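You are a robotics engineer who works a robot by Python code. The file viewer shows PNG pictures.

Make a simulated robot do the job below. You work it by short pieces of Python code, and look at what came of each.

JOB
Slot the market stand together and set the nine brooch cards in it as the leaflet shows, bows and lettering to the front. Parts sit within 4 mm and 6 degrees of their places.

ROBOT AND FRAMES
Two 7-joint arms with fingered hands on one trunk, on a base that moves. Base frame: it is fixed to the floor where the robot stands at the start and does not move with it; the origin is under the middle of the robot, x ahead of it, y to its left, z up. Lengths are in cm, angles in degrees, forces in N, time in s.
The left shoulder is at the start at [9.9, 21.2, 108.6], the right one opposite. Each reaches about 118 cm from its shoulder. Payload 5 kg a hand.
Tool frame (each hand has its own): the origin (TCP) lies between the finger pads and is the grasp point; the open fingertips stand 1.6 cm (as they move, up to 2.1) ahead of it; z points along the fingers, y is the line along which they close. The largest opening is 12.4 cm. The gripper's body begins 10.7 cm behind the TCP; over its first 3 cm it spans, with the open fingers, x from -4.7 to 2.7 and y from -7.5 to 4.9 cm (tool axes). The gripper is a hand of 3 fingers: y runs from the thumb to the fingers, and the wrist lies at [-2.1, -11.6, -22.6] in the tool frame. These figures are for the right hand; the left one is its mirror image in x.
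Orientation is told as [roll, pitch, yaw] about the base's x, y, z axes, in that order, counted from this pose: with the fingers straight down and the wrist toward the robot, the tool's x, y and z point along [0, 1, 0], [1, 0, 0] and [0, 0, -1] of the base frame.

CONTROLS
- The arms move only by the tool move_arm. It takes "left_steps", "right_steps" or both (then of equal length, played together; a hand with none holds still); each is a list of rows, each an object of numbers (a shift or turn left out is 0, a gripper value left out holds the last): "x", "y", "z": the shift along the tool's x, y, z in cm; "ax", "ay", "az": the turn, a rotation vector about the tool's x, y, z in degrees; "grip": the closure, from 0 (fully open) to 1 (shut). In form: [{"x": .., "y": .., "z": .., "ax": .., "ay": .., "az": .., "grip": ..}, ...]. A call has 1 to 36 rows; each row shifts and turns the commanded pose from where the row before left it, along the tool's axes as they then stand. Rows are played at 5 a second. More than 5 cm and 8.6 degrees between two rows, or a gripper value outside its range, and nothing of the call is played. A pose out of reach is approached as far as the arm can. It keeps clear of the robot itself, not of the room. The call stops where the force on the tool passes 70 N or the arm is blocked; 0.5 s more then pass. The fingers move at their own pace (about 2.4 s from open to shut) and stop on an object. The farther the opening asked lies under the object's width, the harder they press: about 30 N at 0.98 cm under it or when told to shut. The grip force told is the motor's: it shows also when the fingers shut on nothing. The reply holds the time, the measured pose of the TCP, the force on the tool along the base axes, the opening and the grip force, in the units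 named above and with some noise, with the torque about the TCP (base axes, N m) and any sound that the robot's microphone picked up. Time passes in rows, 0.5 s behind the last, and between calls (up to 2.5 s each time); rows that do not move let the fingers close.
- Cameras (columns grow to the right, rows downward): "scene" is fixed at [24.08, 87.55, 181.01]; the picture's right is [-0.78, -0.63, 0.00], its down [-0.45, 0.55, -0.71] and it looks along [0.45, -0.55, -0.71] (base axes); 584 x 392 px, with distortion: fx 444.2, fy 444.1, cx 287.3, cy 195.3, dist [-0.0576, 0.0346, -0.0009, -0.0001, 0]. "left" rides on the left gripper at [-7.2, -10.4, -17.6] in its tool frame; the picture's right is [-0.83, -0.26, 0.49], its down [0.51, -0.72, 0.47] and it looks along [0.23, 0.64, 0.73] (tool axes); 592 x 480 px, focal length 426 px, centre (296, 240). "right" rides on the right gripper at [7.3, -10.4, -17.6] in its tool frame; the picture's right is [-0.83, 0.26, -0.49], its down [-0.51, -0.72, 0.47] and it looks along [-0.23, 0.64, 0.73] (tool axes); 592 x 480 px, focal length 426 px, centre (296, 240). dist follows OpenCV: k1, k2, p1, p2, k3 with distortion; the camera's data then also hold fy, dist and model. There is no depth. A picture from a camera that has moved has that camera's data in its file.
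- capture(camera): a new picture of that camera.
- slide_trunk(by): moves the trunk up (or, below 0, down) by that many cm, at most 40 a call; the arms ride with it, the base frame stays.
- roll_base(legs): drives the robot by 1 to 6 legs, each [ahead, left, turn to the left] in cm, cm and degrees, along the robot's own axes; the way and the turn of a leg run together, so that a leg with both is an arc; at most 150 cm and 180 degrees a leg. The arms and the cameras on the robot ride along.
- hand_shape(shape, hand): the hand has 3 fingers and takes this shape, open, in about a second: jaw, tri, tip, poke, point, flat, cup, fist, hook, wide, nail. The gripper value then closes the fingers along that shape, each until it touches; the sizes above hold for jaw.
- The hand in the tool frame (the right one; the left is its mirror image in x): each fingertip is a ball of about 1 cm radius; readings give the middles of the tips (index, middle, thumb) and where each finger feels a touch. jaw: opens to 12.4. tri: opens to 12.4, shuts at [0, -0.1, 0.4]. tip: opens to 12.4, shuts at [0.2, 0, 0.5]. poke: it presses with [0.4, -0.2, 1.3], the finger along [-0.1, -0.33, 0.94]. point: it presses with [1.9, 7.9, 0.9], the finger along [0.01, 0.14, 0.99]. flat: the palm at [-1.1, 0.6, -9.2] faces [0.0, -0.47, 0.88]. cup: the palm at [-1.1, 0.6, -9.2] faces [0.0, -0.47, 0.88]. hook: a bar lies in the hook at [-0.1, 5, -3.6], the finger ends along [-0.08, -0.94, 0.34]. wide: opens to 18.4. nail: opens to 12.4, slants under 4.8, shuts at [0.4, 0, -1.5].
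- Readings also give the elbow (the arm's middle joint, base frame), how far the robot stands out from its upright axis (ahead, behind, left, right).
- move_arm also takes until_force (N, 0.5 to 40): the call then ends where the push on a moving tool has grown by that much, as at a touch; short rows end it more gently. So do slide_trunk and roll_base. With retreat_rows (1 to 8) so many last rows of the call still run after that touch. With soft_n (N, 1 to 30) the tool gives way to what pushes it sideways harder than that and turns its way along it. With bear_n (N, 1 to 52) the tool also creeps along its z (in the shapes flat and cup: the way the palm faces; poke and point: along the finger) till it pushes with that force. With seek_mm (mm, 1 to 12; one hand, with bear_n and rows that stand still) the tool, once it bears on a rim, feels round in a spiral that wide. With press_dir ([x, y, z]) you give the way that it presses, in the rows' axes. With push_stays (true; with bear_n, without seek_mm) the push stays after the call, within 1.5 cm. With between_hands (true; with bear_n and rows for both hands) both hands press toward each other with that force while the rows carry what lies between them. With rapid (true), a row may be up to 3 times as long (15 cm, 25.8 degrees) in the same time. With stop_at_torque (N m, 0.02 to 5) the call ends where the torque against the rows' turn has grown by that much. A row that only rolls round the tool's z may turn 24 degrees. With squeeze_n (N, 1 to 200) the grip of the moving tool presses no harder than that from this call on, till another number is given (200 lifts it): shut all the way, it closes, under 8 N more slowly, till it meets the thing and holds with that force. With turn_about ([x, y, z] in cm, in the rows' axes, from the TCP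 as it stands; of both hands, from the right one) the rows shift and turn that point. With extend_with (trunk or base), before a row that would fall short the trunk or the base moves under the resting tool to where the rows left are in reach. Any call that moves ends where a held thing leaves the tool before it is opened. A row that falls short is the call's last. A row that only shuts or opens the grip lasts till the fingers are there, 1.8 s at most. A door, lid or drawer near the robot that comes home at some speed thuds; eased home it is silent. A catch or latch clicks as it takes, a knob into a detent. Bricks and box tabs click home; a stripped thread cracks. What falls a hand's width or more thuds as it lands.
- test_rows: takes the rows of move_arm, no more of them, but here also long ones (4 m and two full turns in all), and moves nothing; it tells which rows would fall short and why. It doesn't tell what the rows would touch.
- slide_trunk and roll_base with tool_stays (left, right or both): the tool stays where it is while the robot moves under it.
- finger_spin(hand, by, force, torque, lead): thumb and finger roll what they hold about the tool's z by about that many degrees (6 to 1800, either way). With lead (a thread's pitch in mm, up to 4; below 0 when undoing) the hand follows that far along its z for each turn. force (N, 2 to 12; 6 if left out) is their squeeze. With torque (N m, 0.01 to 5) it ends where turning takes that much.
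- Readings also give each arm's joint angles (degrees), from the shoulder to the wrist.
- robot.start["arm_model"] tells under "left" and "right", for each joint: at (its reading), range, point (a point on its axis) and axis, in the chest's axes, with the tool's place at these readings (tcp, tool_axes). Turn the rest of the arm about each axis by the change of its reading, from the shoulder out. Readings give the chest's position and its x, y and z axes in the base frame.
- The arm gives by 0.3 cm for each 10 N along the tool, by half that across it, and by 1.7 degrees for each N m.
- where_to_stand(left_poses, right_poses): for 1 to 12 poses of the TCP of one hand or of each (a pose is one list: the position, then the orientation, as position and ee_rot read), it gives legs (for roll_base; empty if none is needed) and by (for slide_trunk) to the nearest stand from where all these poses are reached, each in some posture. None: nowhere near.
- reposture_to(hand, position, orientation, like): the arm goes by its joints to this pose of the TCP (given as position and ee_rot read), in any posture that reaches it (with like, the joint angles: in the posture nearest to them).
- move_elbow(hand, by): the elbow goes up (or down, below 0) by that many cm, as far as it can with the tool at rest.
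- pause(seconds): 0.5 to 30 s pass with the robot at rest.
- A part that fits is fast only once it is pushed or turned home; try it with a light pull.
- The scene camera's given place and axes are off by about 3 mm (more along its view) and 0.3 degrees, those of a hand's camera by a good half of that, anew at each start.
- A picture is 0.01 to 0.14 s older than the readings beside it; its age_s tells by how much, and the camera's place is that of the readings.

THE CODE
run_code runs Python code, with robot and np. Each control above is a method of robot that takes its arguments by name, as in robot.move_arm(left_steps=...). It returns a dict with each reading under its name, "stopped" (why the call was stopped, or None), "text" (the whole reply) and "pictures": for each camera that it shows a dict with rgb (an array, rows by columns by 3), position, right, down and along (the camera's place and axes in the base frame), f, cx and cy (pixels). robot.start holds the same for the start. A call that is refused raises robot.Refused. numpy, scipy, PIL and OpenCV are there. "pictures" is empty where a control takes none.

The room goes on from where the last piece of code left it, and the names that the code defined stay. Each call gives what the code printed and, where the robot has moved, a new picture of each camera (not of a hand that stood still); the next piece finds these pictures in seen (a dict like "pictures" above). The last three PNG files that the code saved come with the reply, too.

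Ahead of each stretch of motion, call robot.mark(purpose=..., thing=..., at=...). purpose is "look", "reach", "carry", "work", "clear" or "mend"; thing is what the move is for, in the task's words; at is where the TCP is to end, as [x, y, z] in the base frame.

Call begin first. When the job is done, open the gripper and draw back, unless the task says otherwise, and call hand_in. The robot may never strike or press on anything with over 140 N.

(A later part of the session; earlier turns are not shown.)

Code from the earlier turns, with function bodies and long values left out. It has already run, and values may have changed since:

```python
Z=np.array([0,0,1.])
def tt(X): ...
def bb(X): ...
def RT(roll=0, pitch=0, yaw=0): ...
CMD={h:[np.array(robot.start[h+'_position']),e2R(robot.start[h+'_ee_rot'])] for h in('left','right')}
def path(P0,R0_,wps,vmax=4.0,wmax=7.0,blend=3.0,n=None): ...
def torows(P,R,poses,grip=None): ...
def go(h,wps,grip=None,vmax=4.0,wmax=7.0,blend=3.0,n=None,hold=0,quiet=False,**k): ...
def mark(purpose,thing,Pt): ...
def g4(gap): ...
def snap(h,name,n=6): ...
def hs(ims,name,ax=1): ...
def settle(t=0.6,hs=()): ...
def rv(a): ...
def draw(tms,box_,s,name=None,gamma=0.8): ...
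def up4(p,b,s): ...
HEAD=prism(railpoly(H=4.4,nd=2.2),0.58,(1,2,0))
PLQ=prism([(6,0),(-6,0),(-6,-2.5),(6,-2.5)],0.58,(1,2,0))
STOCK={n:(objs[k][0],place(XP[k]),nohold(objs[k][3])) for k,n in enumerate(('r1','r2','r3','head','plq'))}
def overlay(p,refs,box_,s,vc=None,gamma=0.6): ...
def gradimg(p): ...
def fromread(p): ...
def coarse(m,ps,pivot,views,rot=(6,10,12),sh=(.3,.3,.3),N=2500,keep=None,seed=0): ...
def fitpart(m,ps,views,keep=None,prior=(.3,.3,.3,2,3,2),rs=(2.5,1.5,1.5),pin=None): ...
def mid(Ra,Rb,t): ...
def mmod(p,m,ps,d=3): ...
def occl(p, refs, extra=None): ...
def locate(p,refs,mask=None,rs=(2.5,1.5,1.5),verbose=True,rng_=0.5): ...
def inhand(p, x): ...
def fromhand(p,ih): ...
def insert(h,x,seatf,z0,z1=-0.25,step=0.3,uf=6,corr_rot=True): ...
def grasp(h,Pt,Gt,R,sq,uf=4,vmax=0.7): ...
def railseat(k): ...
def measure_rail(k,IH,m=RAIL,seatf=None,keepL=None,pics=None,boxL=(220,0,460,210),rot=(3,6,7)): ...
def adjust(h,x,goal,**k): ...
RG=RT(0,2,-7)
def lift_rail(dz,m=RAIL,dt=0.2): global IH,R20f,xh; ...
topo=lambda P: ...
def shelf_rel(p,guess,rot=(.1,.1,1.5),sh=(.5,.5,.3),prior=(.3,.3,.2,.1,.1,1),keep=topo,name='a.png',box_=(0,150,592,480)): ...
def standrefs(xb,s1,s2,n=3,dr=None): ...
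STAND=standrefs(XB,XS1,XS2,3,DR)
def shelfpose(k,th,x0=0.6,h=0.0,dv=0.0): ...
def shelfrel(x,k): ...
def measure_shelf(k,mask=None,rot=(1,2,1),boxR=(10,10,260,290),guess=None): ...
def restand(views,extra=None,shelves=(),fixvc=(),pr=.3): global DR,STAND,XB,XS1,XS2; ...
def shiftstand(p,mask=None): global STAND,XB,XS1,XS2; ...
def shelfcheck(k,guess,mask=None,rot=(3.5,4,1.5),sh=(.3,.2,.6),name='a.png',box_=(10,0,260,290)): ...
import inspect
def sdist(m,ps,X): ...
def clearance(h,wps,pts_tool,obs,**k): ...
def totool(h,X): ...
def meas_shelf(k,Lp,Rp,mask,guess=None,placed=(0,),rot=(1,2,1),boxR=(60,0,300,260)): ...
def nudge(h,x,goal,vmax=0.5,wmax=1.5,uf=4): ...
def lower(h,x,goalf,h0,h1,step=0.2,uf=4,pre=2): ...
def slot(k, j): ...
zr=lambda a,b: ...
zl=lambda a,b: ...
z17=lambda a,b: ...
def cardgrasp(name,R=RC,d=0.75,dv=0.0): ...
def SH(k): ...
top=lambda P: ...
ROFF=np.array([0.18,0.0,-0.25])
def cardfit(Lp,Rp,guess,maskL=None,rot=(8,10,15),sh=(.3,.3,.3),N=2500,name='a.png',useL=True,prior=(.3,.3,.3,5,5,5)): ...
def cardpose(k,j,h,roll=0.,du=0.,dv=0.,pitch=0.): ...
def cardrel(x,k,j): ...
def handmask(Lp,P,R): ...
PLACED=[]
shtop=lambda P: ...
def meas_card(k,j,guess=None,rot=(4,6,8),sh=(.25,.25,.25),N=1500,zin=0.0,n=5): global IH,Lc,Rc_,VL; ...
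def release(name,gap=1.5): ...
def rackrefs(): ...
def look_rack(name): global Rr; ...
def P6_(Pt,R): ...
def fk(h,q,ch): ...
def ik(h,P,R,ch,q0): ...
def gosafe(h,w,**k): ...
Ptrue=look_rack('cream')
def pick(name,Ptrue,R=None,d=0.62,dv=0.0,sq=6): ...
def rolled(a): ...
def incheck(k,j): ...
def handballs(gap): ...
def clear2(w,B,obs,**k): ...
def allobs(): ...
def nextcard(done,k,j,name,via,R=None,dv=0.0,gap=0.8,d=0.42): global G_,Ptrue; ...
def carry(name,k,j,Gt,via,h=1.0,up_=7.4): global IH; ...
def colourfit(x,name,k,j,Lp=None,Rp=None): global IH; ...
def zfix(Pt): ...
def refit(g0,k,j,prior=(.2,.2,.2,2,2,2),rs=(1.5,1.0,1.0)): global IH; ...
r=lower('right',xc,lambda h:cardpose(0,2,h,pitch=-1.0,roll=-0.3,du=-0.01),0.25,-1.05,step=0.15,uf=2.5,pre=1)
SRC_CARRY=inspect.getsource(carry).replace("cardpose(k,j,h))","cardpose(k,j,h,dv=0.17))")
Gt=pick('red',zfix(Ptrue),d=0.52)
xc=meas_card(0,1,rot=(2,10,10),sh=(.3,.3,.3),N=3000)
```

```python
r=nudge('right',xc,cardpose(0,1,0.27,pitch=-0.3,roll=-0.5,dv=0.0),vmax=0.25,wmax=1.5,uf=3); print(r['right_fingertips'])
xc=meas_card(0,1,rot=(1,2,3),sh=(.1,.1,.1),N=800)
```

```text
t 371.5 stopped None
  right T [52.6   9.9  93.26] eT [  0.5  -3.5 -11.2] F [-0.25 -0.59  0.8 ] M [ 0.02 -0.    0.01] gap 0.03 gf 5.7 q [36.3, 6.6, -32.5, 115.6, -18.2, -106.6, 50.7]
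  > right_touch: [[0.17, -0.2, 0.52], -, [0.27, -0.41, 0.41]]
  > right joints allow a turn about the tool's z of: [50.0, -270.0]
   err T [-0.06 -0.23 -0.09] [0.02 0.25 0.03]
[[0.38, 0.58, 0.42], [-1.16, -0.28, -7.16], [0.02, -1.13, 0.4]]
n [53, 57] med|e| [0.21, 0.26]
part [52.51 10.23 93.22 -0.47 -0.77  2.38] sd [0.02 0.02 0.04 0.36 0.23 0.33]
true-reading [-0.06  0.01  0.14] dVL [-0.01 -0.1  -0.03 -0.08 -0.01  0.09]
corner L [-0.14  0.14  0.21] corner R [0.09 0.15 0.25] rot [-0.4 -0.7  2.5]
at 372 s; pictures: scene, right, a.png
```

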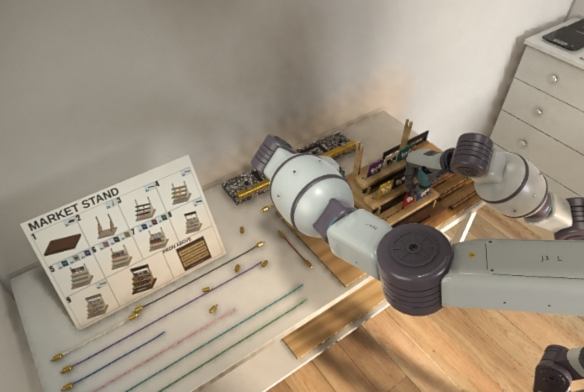

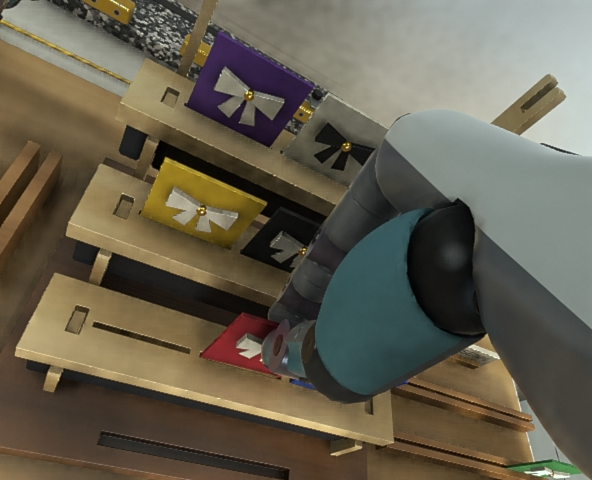

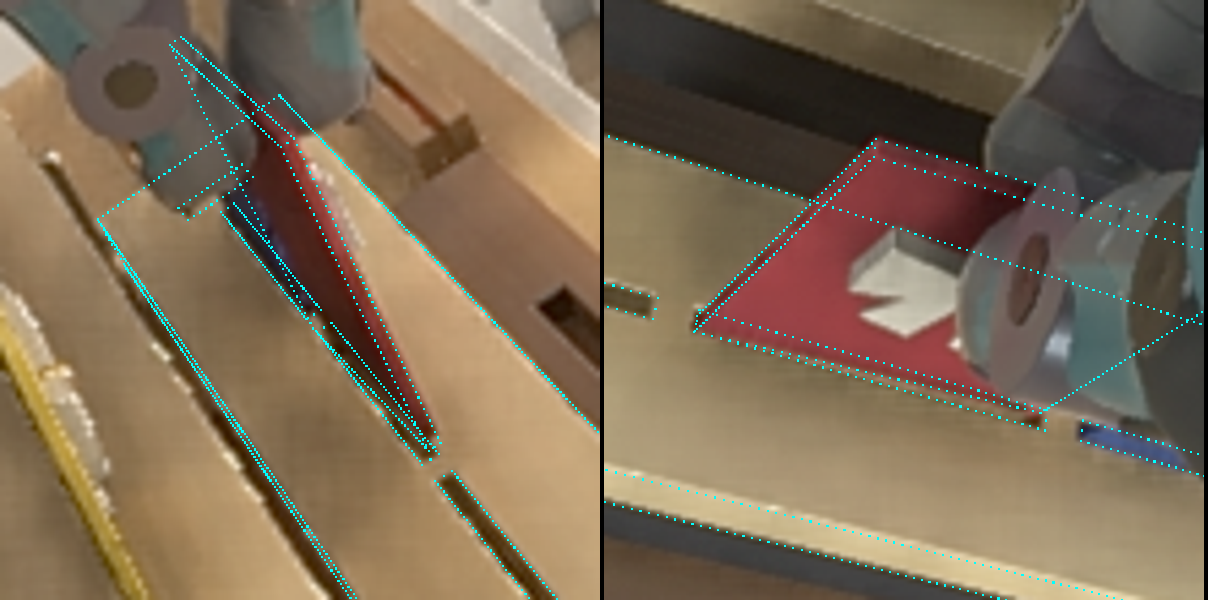

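```python
r=nudge('right',xc,cardpose(0,1,0.22,pitch=-0.7,roll=-0.4,dv=0.01),vmax=0.2,wmax=1.5,uf=3); print(r['right_fingertips'])
xc=meas_card(0,1,rot=(1,2,3),sh=(.1,.1,.1),N=800)
```

```text
t 373.0 stopped None
  right T [52.85  9.79 93.41] eT [  0.6  -3.5 -13.6] F [-0.67  0.54 -0.1 ] M [-0.02  0.02 -0.01] gap 0.03 gf 5.6 q [36.5, 5.9, -32.3, 115.0, -19.6, -107.6, 51.9]
  > right_touch: [[0.37, -0.16, 0.54], -, [0.2, -0.41, 0.41]]
  > right joints allow a turn about the tool's z of: [50.0, -270.0]
   err T [ 0.19 -0.2   0.07] [0.16 0.24 0.14]
[[0.38, 0.58, 0.42], [-1.16, -0.28, -7.16], [0.07, -1.26, 0.39]]
n [54, 57] med|e| [0.1, 0.18]
part [52.61 10.18 93.43 -0.6  -0.75 -0.88] sd [0.02 0.02 0.03 0.34 0.21 0.32]
true-reading [-0.19  0.07  0.1 ] dVL [-0.   -0.1  -0.03 -0.08 -0.01  0.08]
corner L [0.11 0.08 0.41] corner R [0.04 0.08 0.46] rot [-0.5 -0.7 -0.8]
at 373 s; pictures: scene, a.png
```

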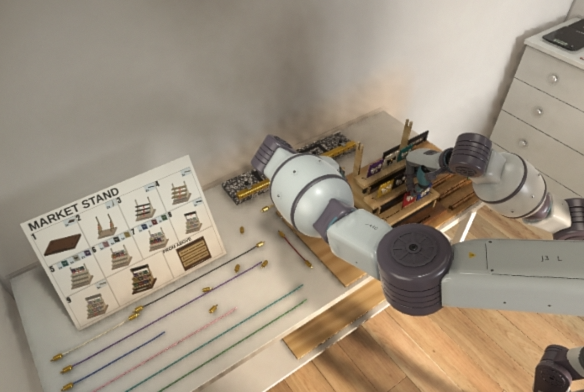

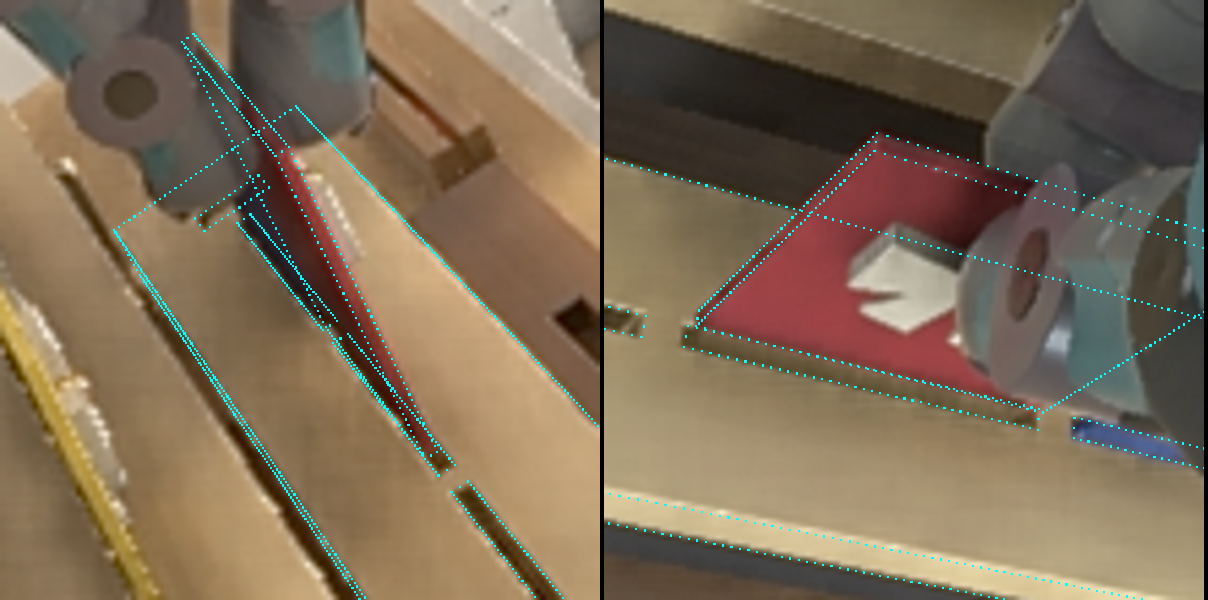

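```python
r=lower('right',xc,lambda h:cardpose(0,1,h,pitch=-0.7,roll=-0.5,du=0.02,dv=0.0),0.3,-1.05,step=0.15,uf=2.5,pre=1)
print(r['right_fingertips']); incheck(0,1)
```

```text
t 375.9 stopped None
  right T [52.82 10.01 92.02] eT [  0.6  -3.5 -13.2] F [ 0.63 -0.03 -0.7 ] M [ 0.   -0.01  0.01] gap 0.03 gf 5.5 q [35.4, 6.3, -32.4, 114.4, -19.6, -105.8, 52.2]
  > right_touch: [[0.24, -0.23, 0.58], -, [0.15, -0.37, 0.36]]
  > right joints allow a turn about the tool's z of: [50.0, -270.0]
t 376.4 stopped None
  right T [52.82 10.02 92.04] eT [  0.6  -3.5 -13.2] F [ 0.14  0.97 -0.6 ] M [-0.01  0.04 -0.01] gap 0.03 gf 6.1 q [35.5, 6.3, -32.4, 114.4, -19.6, -105.8, 52.2]
  > right_touch: [[0.4, -0.21, 0.52], -, [0.2, -0.36, 0.39]]
TCP - seated [ 0.03  0.3  -0.94]
[[0.38, 0.58, 0.42], [-1.16, -0.28, -7.16], [0.07, -1.26, 0.39]]
at 376 s; pictures: scene, right, a.png
```

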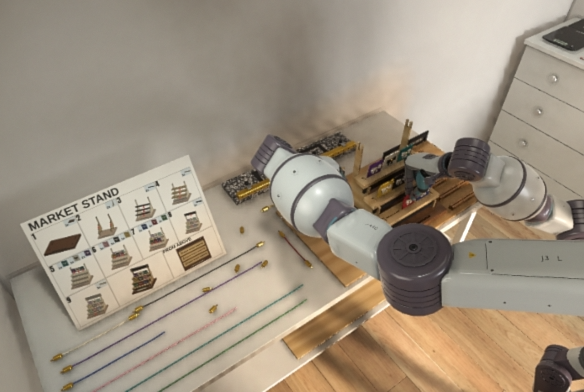

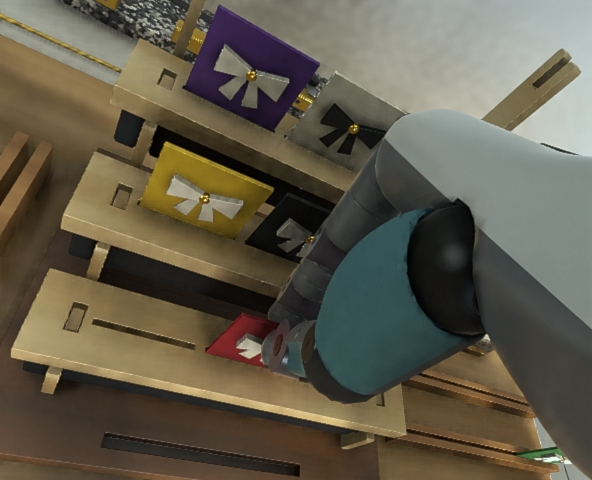

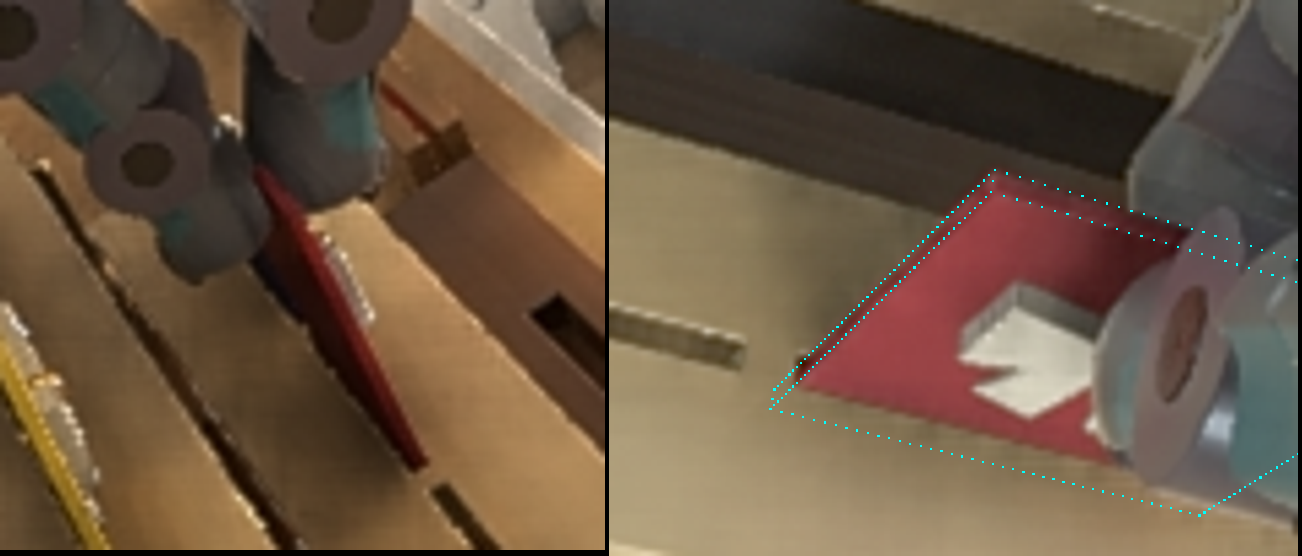

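```python
RC=RT(0,-2.5,-12)
nextcard('red',0,1,'green',[[51.2,0,96],[51.8,-15,94]],gap=1.15,d=0.5)
```

```text
[0.6 1.2 1.7 2.3 2.7 4.  5.5 8.2 5.9 3.6 2.1 1.2] [0.2 0.9 2.4 3.4 5.9]
open 1.37 [ 0.24 -0.87 -0.3 ]
t 381.1 stopped None
  right T [ 52.04 -21.16  89.42] eT [  0.2  -2.3 -11.9] F [0.69 0.5  0.2 ] M [0.   0.02 0.  ] gap 1.68 gf 0.0 q [13.0, 27.7, -1.9, 128.9, 4.0, -92.0, 40.8]
  > right joints allow a turn about the tool's z of: [100.0, -250.0]
   err T [-0.22 -0.16  0.1 ] [0.24 0.15 0.11]
t 381.6 stopped None
  right T [ 52.05 -21.13  89.42] eT [  0.2  -2.4 -12. ] F [0.43 0.33 0.7 ] M [-0.02  0.01 -0.02] gap 1.68 gf 0.1 q [13.0, 27.7, -1.9, 128.9, 3.9, -92.0, 40.8]
n [50, 269, 116, 7] med|e| [0.41, 0.22, 0.36, 0.08]
score 0.8 vc [ 0.18 -0.14 -0.09 -0.27 -0.02 -0.29] true [ 51.96 -21.2   89.63] [  0.16  -2.02 -12.  ] true-reading [-0.09 -0.07  0.21]
at 382 s; pictures: scene, right, a.png
```

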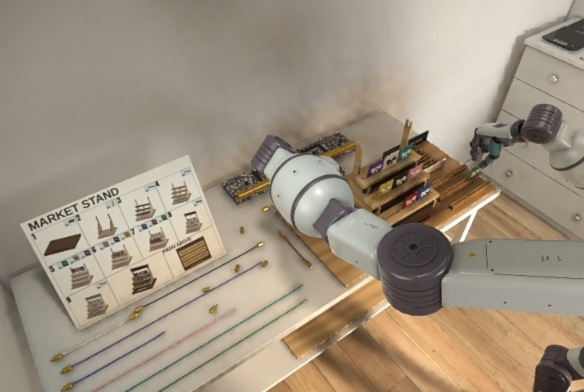

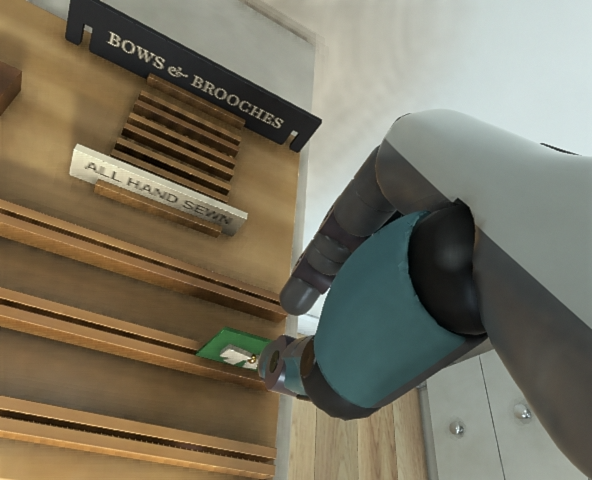

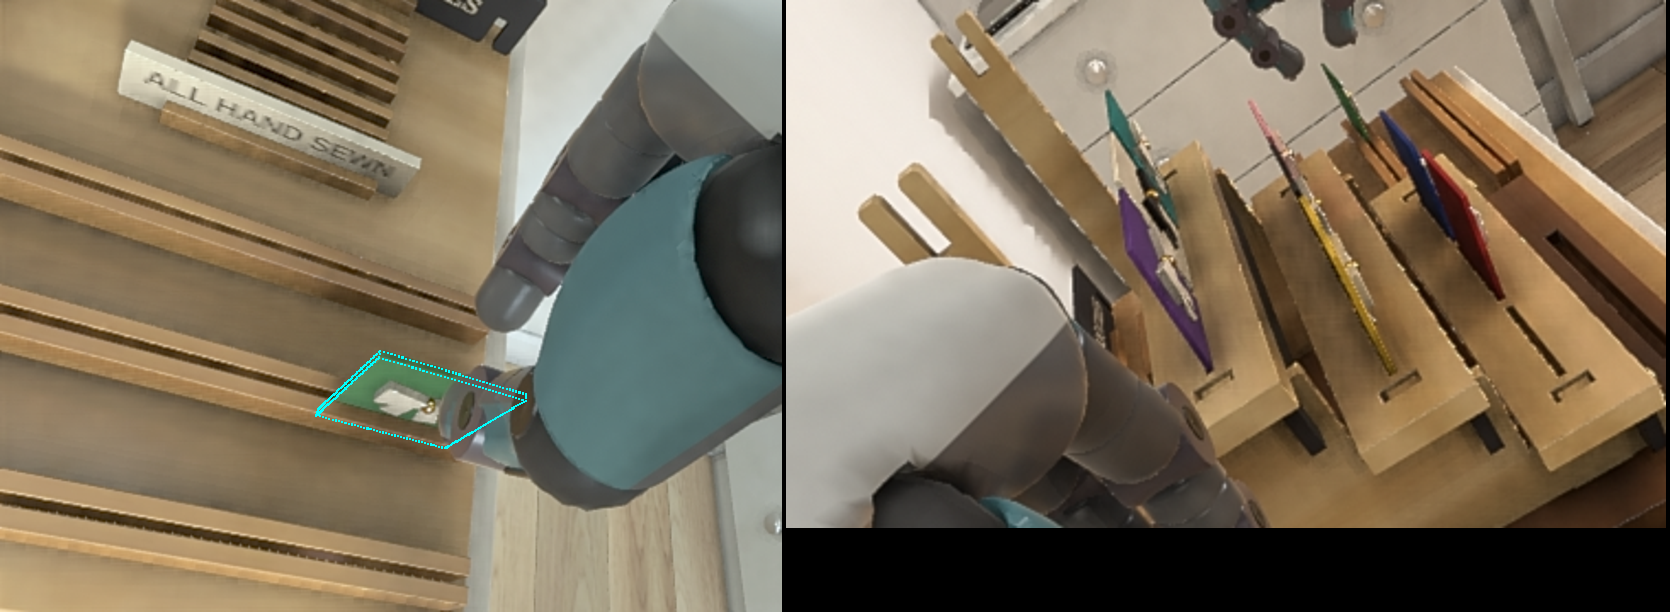

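```python
Gt=pick('green',zfix(Ptrue),d=0.5)
carry('green',0,0,Gt,[[50.2,-6,94.6],[49.8,3,95.2],[49.8,16.0,95.2]],up_=3.5)
xc=meas_card(0,0,rot=(2,10,10),sh=(.3,.3,.3),N=3000)
```

```text
err T [0.01 0.07 0.05] [ 0.26  0.25 -0.09]
t 385.0 stopped None
  right T [ 52.4  -20.86  86.71] eT [  0.1  -2.4 -12. ] F [-0.95 -0.68  1.7 ] M [ 0.01 -0.03 -0.01] gap 0.0 gf 6.2 q [11.9, 27.3, -3.2, 126.4, 2.6, -88.6, 41.8]
  > right_touch: [[0.13, 0.04, 0.54], -, [0.17, -0.3, 0.54]]
[[0.43, 0.8, 0.59], [-1.25, -0.43, -6.58], [0.04, -1.01, 0.4]]
[9.  9.  9.  9.  8.5 5.7 3.1 1.9 2.  2.2 2.4 2.5 2.5 2.5 1.9 0.8 0.8]
t 388.9 stopped None
  right T [52.79 16.04 93.89] eT [  0.   -2.4 -12.1] F [-0.35  0.52  0.8 ] M [0.01 0.03 0.  ] gap 0.0 gf 6.0 q [39.9, 0.9, -35.1, 108.9, -20.9, -108.1, 52.5]
  > right_touch: [[0.22, 0.11, 0.53], -, [0.21, -0.13, 0.56]]
  > right joints allow a turn about the tool's z of: [40.0, -270.0]
   err T [ 0.03 -0.01  0.19] [0.13 0.17 0.02]
t 389.5 stopped None
  right T [52.81 16.01 93.9 ] eT [  0.1  -2.4 -12.1] F [-1.22  0.28  1.  ] M [-0.01  0.02 -0.01] gap 0.0 gf 5.6 q [39.8, 0.9, -35.1, 109.0, -21.0, -108.1, 52.5]
  > right_touch: [[0.17, 0.09, 0.5], -, [0.17, -0.14, 0.47]]
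[[0.31, 0.8, 0.63], [-1.24, -0.23, -7.12], [-0.03, -0.96, 0.37]]
n [55, 47] med|e| [0.2, 0.1]
part [52.65 15.68 93.91 -1.32  2.61 -5.79] sd [0.03 0.02 0.04 0.34 0.26 0.47]
true-reading [-0.3  -0.07  0.2 ] dVL [ 0.02 -0.08 -0.04 -0.05 -0.06  0.07]
corner L [-0.   -0.44  0.87] corner R [-0.51 -0.41  0.99] rot [-1.2  2.7 -5.7]
at 390 s; pictures: scene, right, a.png
```

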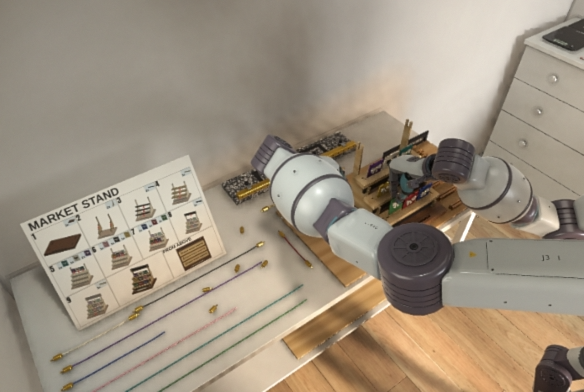

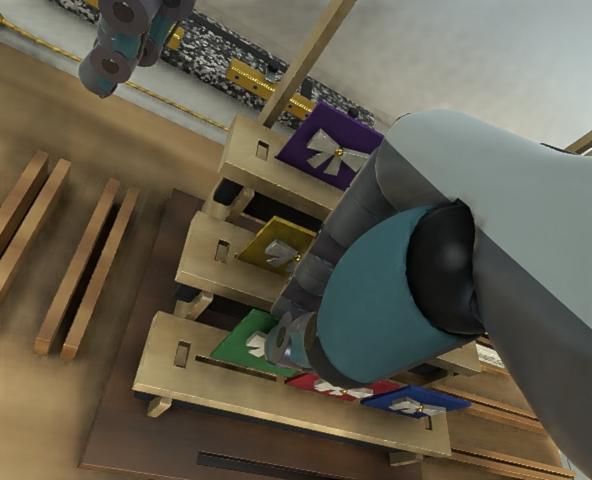

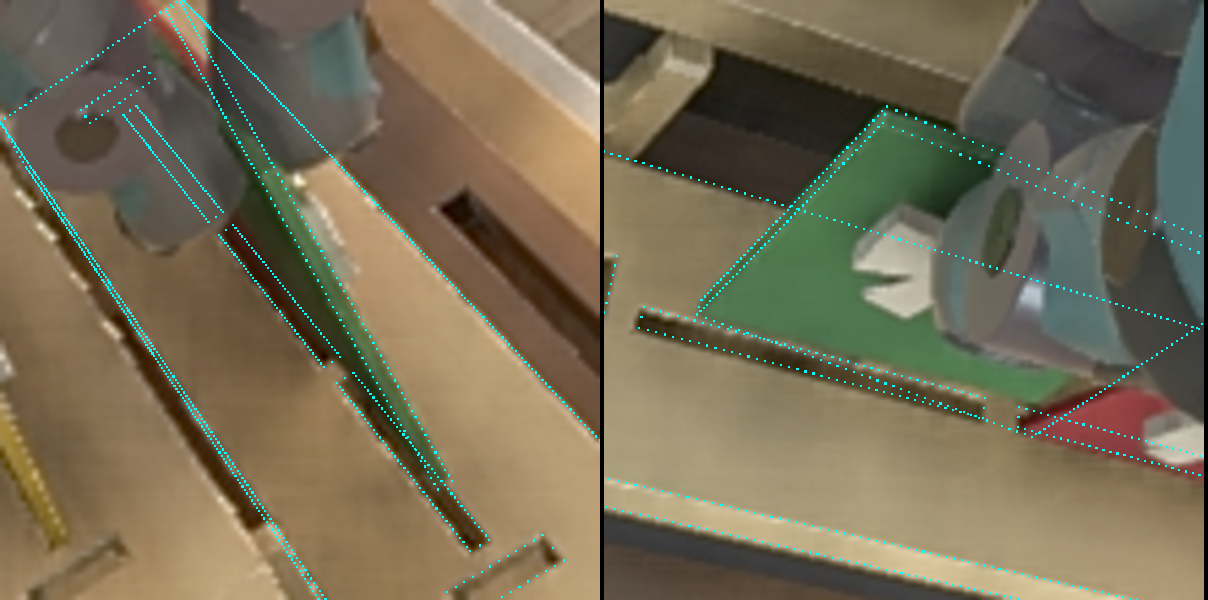

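```python
g0=cardpose(0,0,0.9,pitch=2.4,roll=-0.8,du=0.03,dv=-0.42); g0=(rv([0,0,0.8])@g0[0],g0[1])
xc=refit(g0,0,0)
```

```text
n [53, 42] med|e| [0.06, 0.18]
part [52.9  15.66 93.82 -1.33  2.62 -0.1 ] sd [0.02 0.02 0.03 0.32 0.24 0.3 ]
corner L [-0.   -0.46  0.79] corner R [ 0.   -0.46  0.9 ] rot [-1.2  2.7  0. ]
at 390 s; pictures: a.png
```

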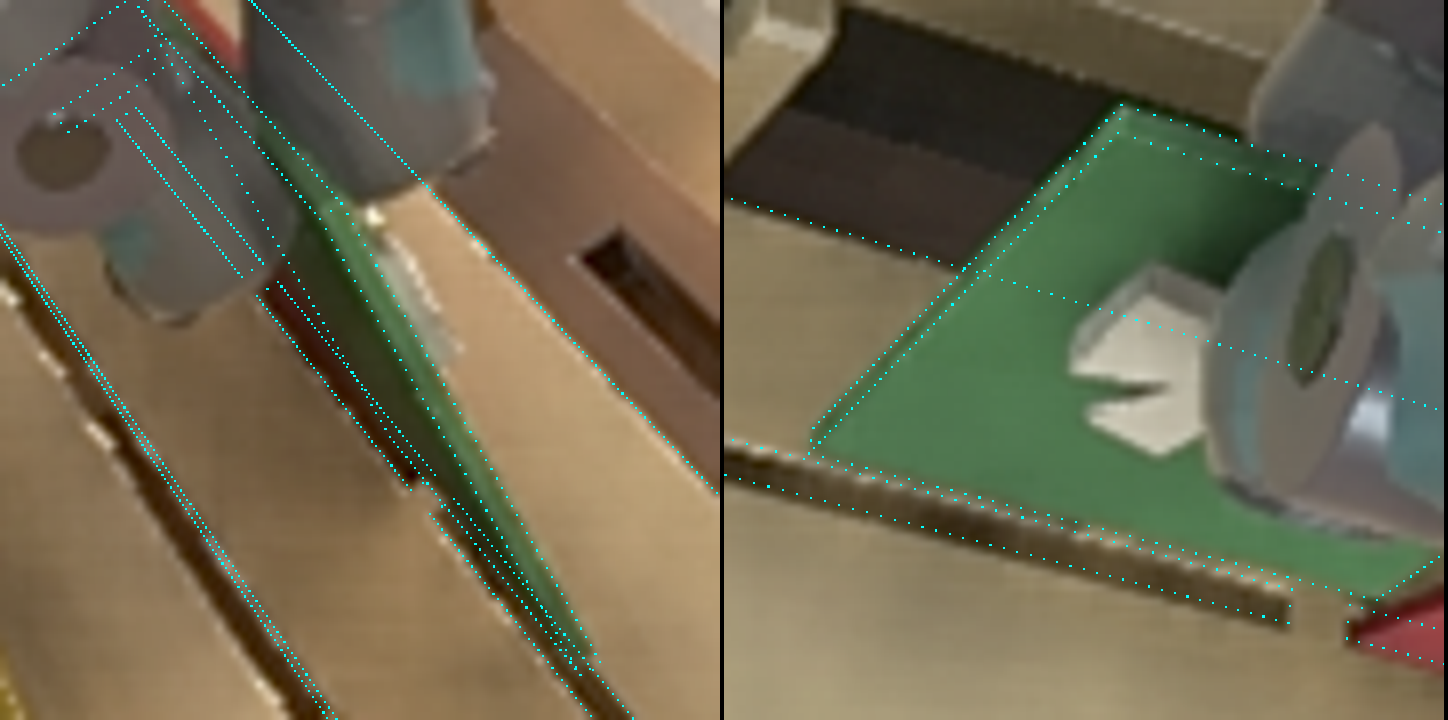

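```python
r=nudge('right',xc,cardpose(0,0,0.3,pitch=0,roll=-0.6,dv=0.02),vmax=0.3,wmax=1.5,uf=3); print(r['right_fingertips'])
xc=meas_card(0,0,rot=(1,2,3),sh=(.1,.1,.1),N=800)
```

```text
t 391.0 stopped None
  right T [52.69 16.38 93.32] eT [  1.2  -5.1 -12.2] F [-0.04 -0.22 -0.1 ] M [ 0.    0.   -0.01] gap 0.0 gf 6.0 q [38.6, 1.4, -36.7, 109.5, -23.1, -105.6, 54.2]
  > right_touch: [[0.17, 0.17, 0.48], -, [0.19, 0.01, 0.48]]
  > right joints allow a turn about the tool's z of: [50.0, -270.0]
   err T [ 0.21 -0.08  0.16] [ 0.11 -0.02  0.01]
[[0.31, 0.8, 0.63], [-1.24, -0.23, -7.12], [-0.03, -0.96, 0.37]]
n [53, 58] med|e| [0.1, 0.18]
part [52.69 16.06 93.29 -0.91 -0.25  0.06] sd [0.02 0.02 0.03 0.33 0.24 0.28]
true-reading [-0.18  0.05  0.09] dVL [-0.   -0.08 -0.04 -0.04 -0.04  0.08]
corner L [ 0.08 -0.02  0.27] corner R [ 0.1  -0.02  0.35] rot [-0.8 -0.2  0.2]
at 392 s; pictures: scene, right, a.png
```

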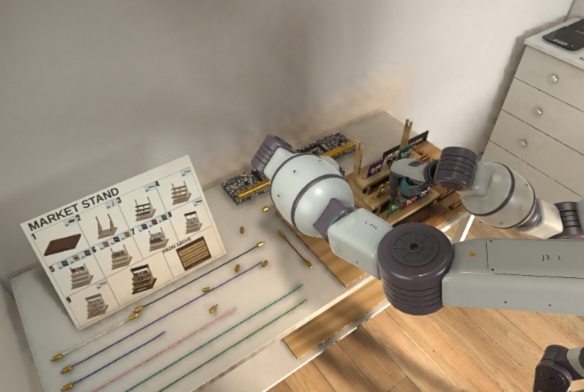

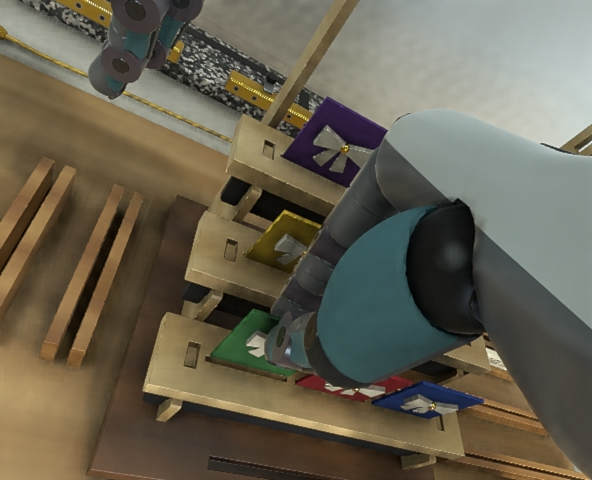

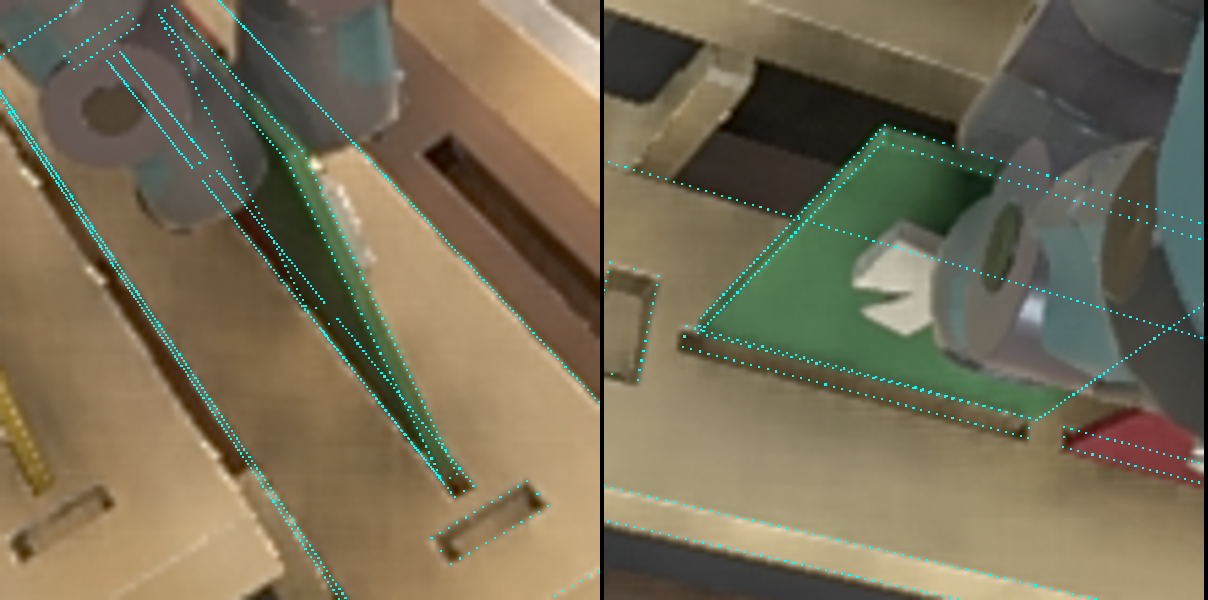

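```python
r=lower('right',xc,lambda h:cardpose(0,0,h,pitch=-0.2,roll=-0.7,du=0.0,dv=0.0),0.24,-1.05,step=0.15,uf=2.5,pre=1)
print(r['right_fingertips']); incheck(0,0)
print(STOCK['head'][1],STOCK['plq'][1]); print(HEAD['poly'].tolist(),PLQ['poly'].tolist(), HEAD['t'],PLQ['t'], RG if 'RG' in globals() else None)
```

```text
t 393.9 stopped None
  right T [52.56 16.46 91.76] eT [  1.   -5.  -12.2] F [0.26 0.18 0.3 ] M [ 0.04  0.03 -0.03] gap 0.0 gf 6.0 q [37.7, 1.6, -36.7, 108.8, -23.3, -104.2, 54.8]
  > right_touch: [[0.21, 0.0, 0.49], -, [0.05, -0.04, 0.46]]
  > right joints allow a turn about the tool's z of: [50.0, -270.0]
t 394.4 stopped None
  right T [52.56 16.46 91.78] eT [  1.   -5.  -12.2] F [-0.07 -0.12  0.2 ] M [-0.05 -0.02 -0.01] gap 0.0 gf 6.1 q [37.7, 1.6, -36.7, 108.8, -23.3, -104.2, 54.8]
  > right_touch: [[0.22, 0.11, 0.51], -, [0.11, -0.1, 0.61]]
TCP - seated [ 0.19  0.16 -1.33]
[[0.31, 0.8, 0.63], [-1.24, -0.23, -7.12], [-0.03, -0.96, 0.37]]
(array([[ 1.  , -0.  , -0.02],
       [ 0.  ,  1.  , -0.  ],
       [ 0.02,  0.  ,  1.  ]]), array([ 75.43, -13.58,  85.37])) (array([[ 1.  , -0.  , -0.03],
       [ 0.  ,  1.  , -0.  ],
       [ 0.03,  0.  ,  1.  ]]), array([ 62.69, -13.63,  83.73]))
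[[10.9, 0.0], [-10.9, 0.0], [-10.9, -4.4], [-9.84, -4.4], [-9.84, -2.2], [-9.16, -2.2], [-9.16, -4.4], [9.16, -4.4], [9.16, -2.2], [9.84, -2.2], [9.84, -4.4], [10.9, -4.4]] [[6.0, 0.0], [-6.0, 0.0], [-6.0, -2.5], [6.0, -2.5]] 0.58 0.58 [[ 0.38  0.92 -0.03]
 [ 0.92 -0.38  0.01]
 [ 0.   -0.03 -1.  ]]
at 394 s; pictures: scene, right, a.png
```

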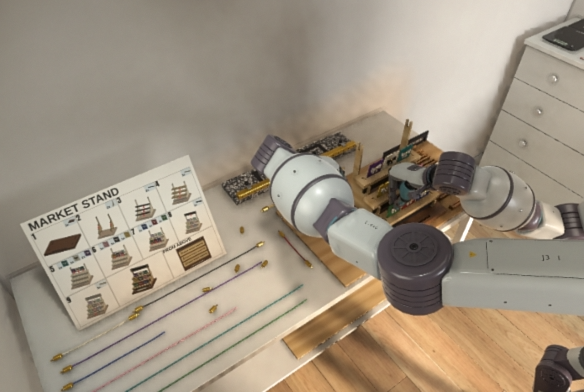

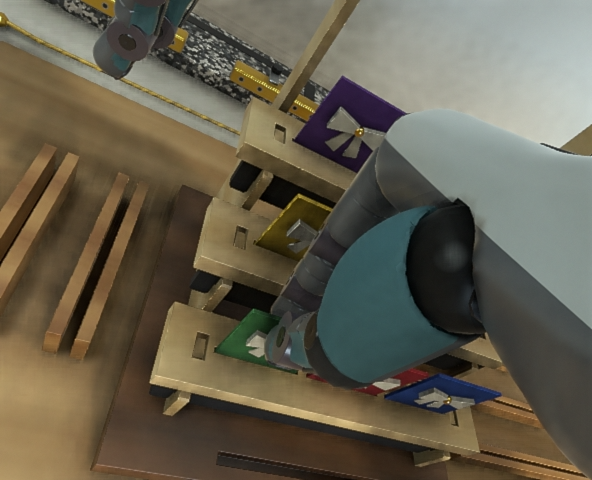

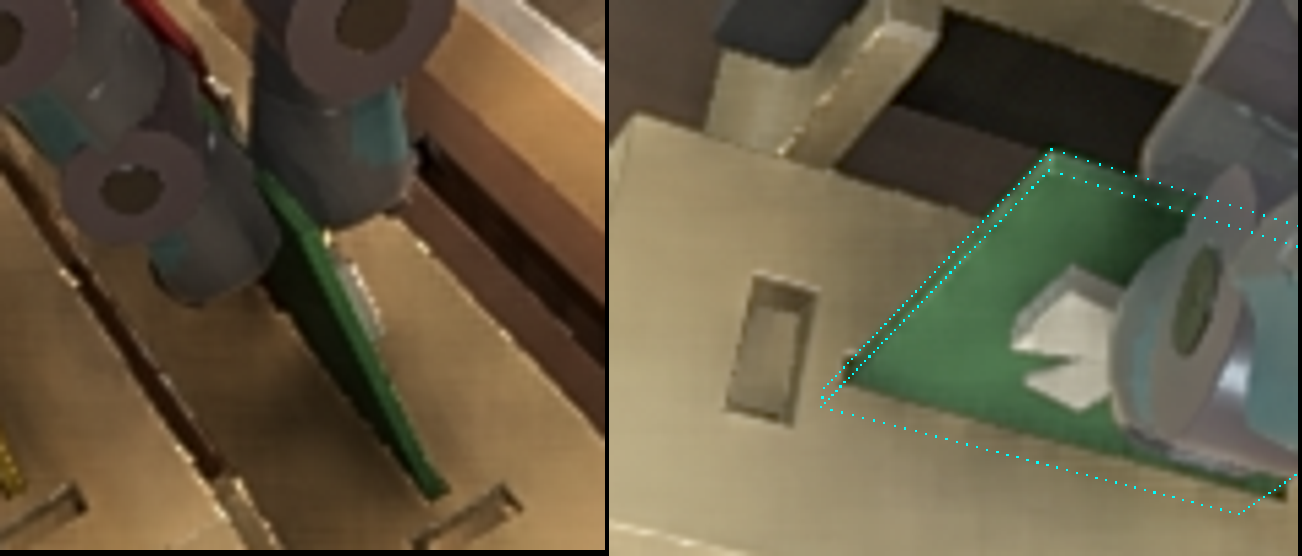

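```python
RH=RT(0,-6,-7)
Pc,Rc=CMD['right']
Gh=np.array([75.43,-13.58,85.37-0.8])-tt(RH@np.array([0.12,0,0.47]))
w=[(Pc+Z*4.2,Rc),(bb([51.2,2,96.3]),Rc),(bb([55,-13,96]),RH),(bb([73,-13.8,91.5]),RH),(bb(Gh+ROFF+[0,0,4.4]),RH),(bb(Gh+ROFF+[0,0,3.0]),RH)]
B=np.vstack([handballs(1.2),[[7.3,-10.4,-17.6,2.5],[0,-3,-12,4.5]]])
print(clear2(w,B,allobs(),vmax=3.8,blend=2.5))
ps=path(*CMD['right'],w,vmax=3.8,blend=2.5); gr=[g4(1.15)]*4+[g4(2.2)]*(len(ps)-4)
t_=robot.test_rows(right_steps=torows(*CMD['right'],ps)[:36])['text']; assert 'every row is in reach' in t_,t_[:400]
release('green card',1.15); PLACED.append(cardpose(0,0,-1.0))
mark('reach','header',Gh)
r=go('right',w,grip=gr,vmax=3.8,blend=2.5); settle(0.5,('right',))
Rr=snap('right','R60',6); Lr=snap('left','L60',4)
refs=[STOCK['head'],STAND[0]]
Pt_,Rt_=locate(Rr,refs); Ptrue=tt(Pt_)
hs([overlay(Rr,refs,(0,120,460,480),1.9,Rr['vc'],0.7),up4(Lr,(80,0,520,260),2.0)],'a.png')
```

```text
[0.9 1.5 1.8 2.4 2.7 2.9 2.9 3.9 5.4 7.8 9.  9.  9.  8.9 6.  3.6 2.8 2.8]
open 1.35 [ 0.12 -0.8   0.3 ]
t 400.3 stopped None
  right T [ 75.65 -13.84  87.93] eT [ 0.3 -5.7 -7.2] F [-0.3 -0.4  0. ] M [-0.03 -0.02  0.01] gap 2.2 gf 0.0 q [39.7, 22.9, -12.4, 94.1, 3.5, -77.4, 34.8]
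  > right joints allow a turn about the tool's z of: [170.0, -210.0]
   err T [ 0.1  -0.14  0.14] [ 0.33  0.26 -0.17]
t 400.8 stopped None
  right T [ 75.68 -13.82  87.91] eT [ 0.3 -5.8 -7.3] F [ 0.3  -0.33 -0.2 ] M [ 0.04 -0.03 -0.04] gap 2.2 gf 0.1 q [39.7, 22.9, -12.4, 94.1, 3.5, -77.3, 34.8]
n [174, 0] med|e| [0.27, None]
score 0.78 vc [-0.04  0.2   0.04  0.07  0.08 -0.03] true [ 75.52 -13.92  87.93] [ 0.33 -5.87 -7.23] true-reading [-0.16 -0.1   0.02]
at 401 s; pictures: scene, right, a.png
```

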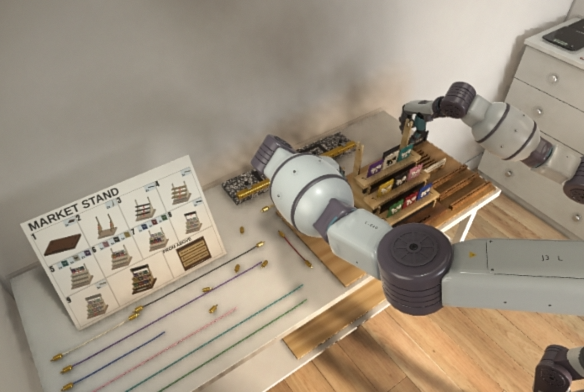

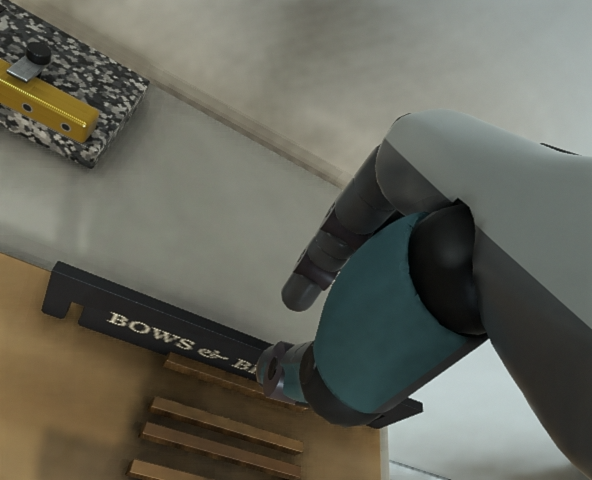

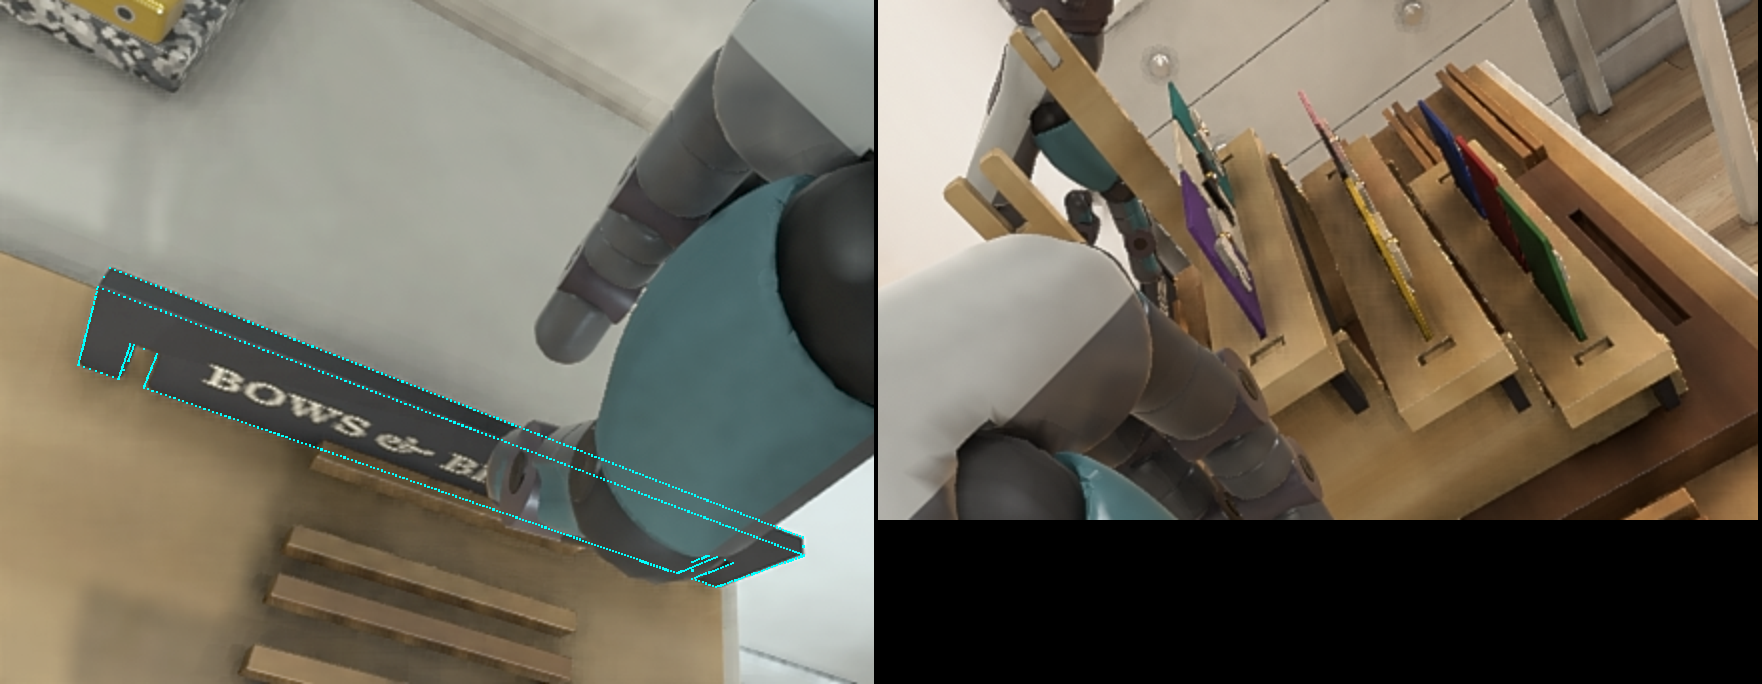

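```python
Pc,Rc=CMD['right']
r=go('right',[(Pc+bb(Gh-Ptrue),RH)],vmax=1.0,until_force=4)
assert not r['stopped']
r=robot.move_arm(right_steps=[{'grip':1.0}],squeeze_n=12); r=settle(0.5,('right',)); print(r['right_fingertips'])
mark('carry','header',[66.1,10.0,105.0])
Pc,Rc=CMD['right']
r=go('right',[(Pc+Z*2.6,Rc)],vmax=1.2,until_force=8); r=settle(0.5,('right',)); print(r['right_fingertips'])
R61=snap('right','R61',5); R61f=fromread(R61); R61f['vc']=np.zeros(6); Ptcp=tt(R61['tcp'][0])
ps=coarse(HEAD,(np.eye(3),Ptcp+[0.0,0.1,0.35]),Ptcp+[0,0,-.45],[dict(p=R61f)],rot=(4,10,8),sh=(.25,.3,.3),N=2500)
xh,tms=fitpart(HEAD,ps,[dict(p=R61f)],prior=(.1,.3,.1,2,3,2)); print('rel tcp',xh[:3]-Ptcp); IH=inhand(R61f,xh)
draw(tms,(20,180,480,480),3,'a.png',gamma=0.6); None
```

```text
t 402.5 stopped None
  right T [ 75.52 -13.68  84.88] eT [ 0.3 -5.7 -7.3] F [ 0.09 -0.7  -0.1 ] M [-0.03 -0.02  0.02] gap 2.2 gf 0.1 q [38.3, 22.2, -12.7, 92.3, 2.3, -74.4, 35.5]
  > right joints allow a turn about the tool's z of: [170.0, -210.0]
   err T [ 0.13 -0.2  -0.01] [ 0.33  0.26 -0.27]
t 404.7 stopped None
  right T [ 75.52 -13.68  84.89] eT [ 0.3 -5.7 -7.3] F [-0.55 -0.26 -0.1 ] M [-0.01  0.01  0.01] gap 0.19 gf 12.7 q [38.3, 22.2, -12.7, 92.3, 2.3, -74.3, 35.5]
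  > right_touch: [[0.26, 0.31, 0.5], -, [0.0, -0.26, 0.39]]
[[0.26, 0.94, 0.49], [-1.31, -0.38, -6.9], [0.02, -1.12, 0.3]]
t 406.2 stopped None
  right T [ 75.49 -13.65  87.32] eT [ 0.3 -5.8 -7.3] F [ 0.34 -0.11 -0.6 ] M [-0.01 -0.   -0.01] gap 0.19 gf 12.4 q [39.3, 22.5, -12.3, 94.2, 3.0, -77.1, 34.9]
  > right_touch: [[0.17, 0.3, 0.55], -, [0.16, -0.29, 0.44]]
  > right joints allow a turn about the tool's z of: [170.0, -210.0]
   err T [ 0.1  -0.18 -0.17] [ 0.32  0.16 -0.27]
t 406.7 stopped None
  right T [ 75.48 -13.65  87.3 ] eT [ 0.3 -5.8 -7.2] F [-0.1  -0.03 -0.5 ] M [-0.04  0.02  0.01] gap 0.19 gf 12.3 q [39.3, 22.5, -12.3, 94.2, 3.0, -77.1, 34.9]
  > right_touch: [[0.18, 0.35, 0.54], -, [0.12, -0.37, 0.38]]
[[0.26, 0.94, 0.49], [-1.32, -0.24, -7.12], [0.02, -1.12, 0.3]]
coarse 0.88 [ 0.19 -0.11  0.17  0.33 -0.73  1.01]
n [177] med|e| [0.14]
part [ 75.6  -13.73  87.8    0.82  -1.63   1.39] sd [0.04 0.02 0.05 0.29 0.2  0.18]
rel tcp [ 0.11 -0.08  0.5 ]
at 407 s; pictures: scene, right, a.png
```

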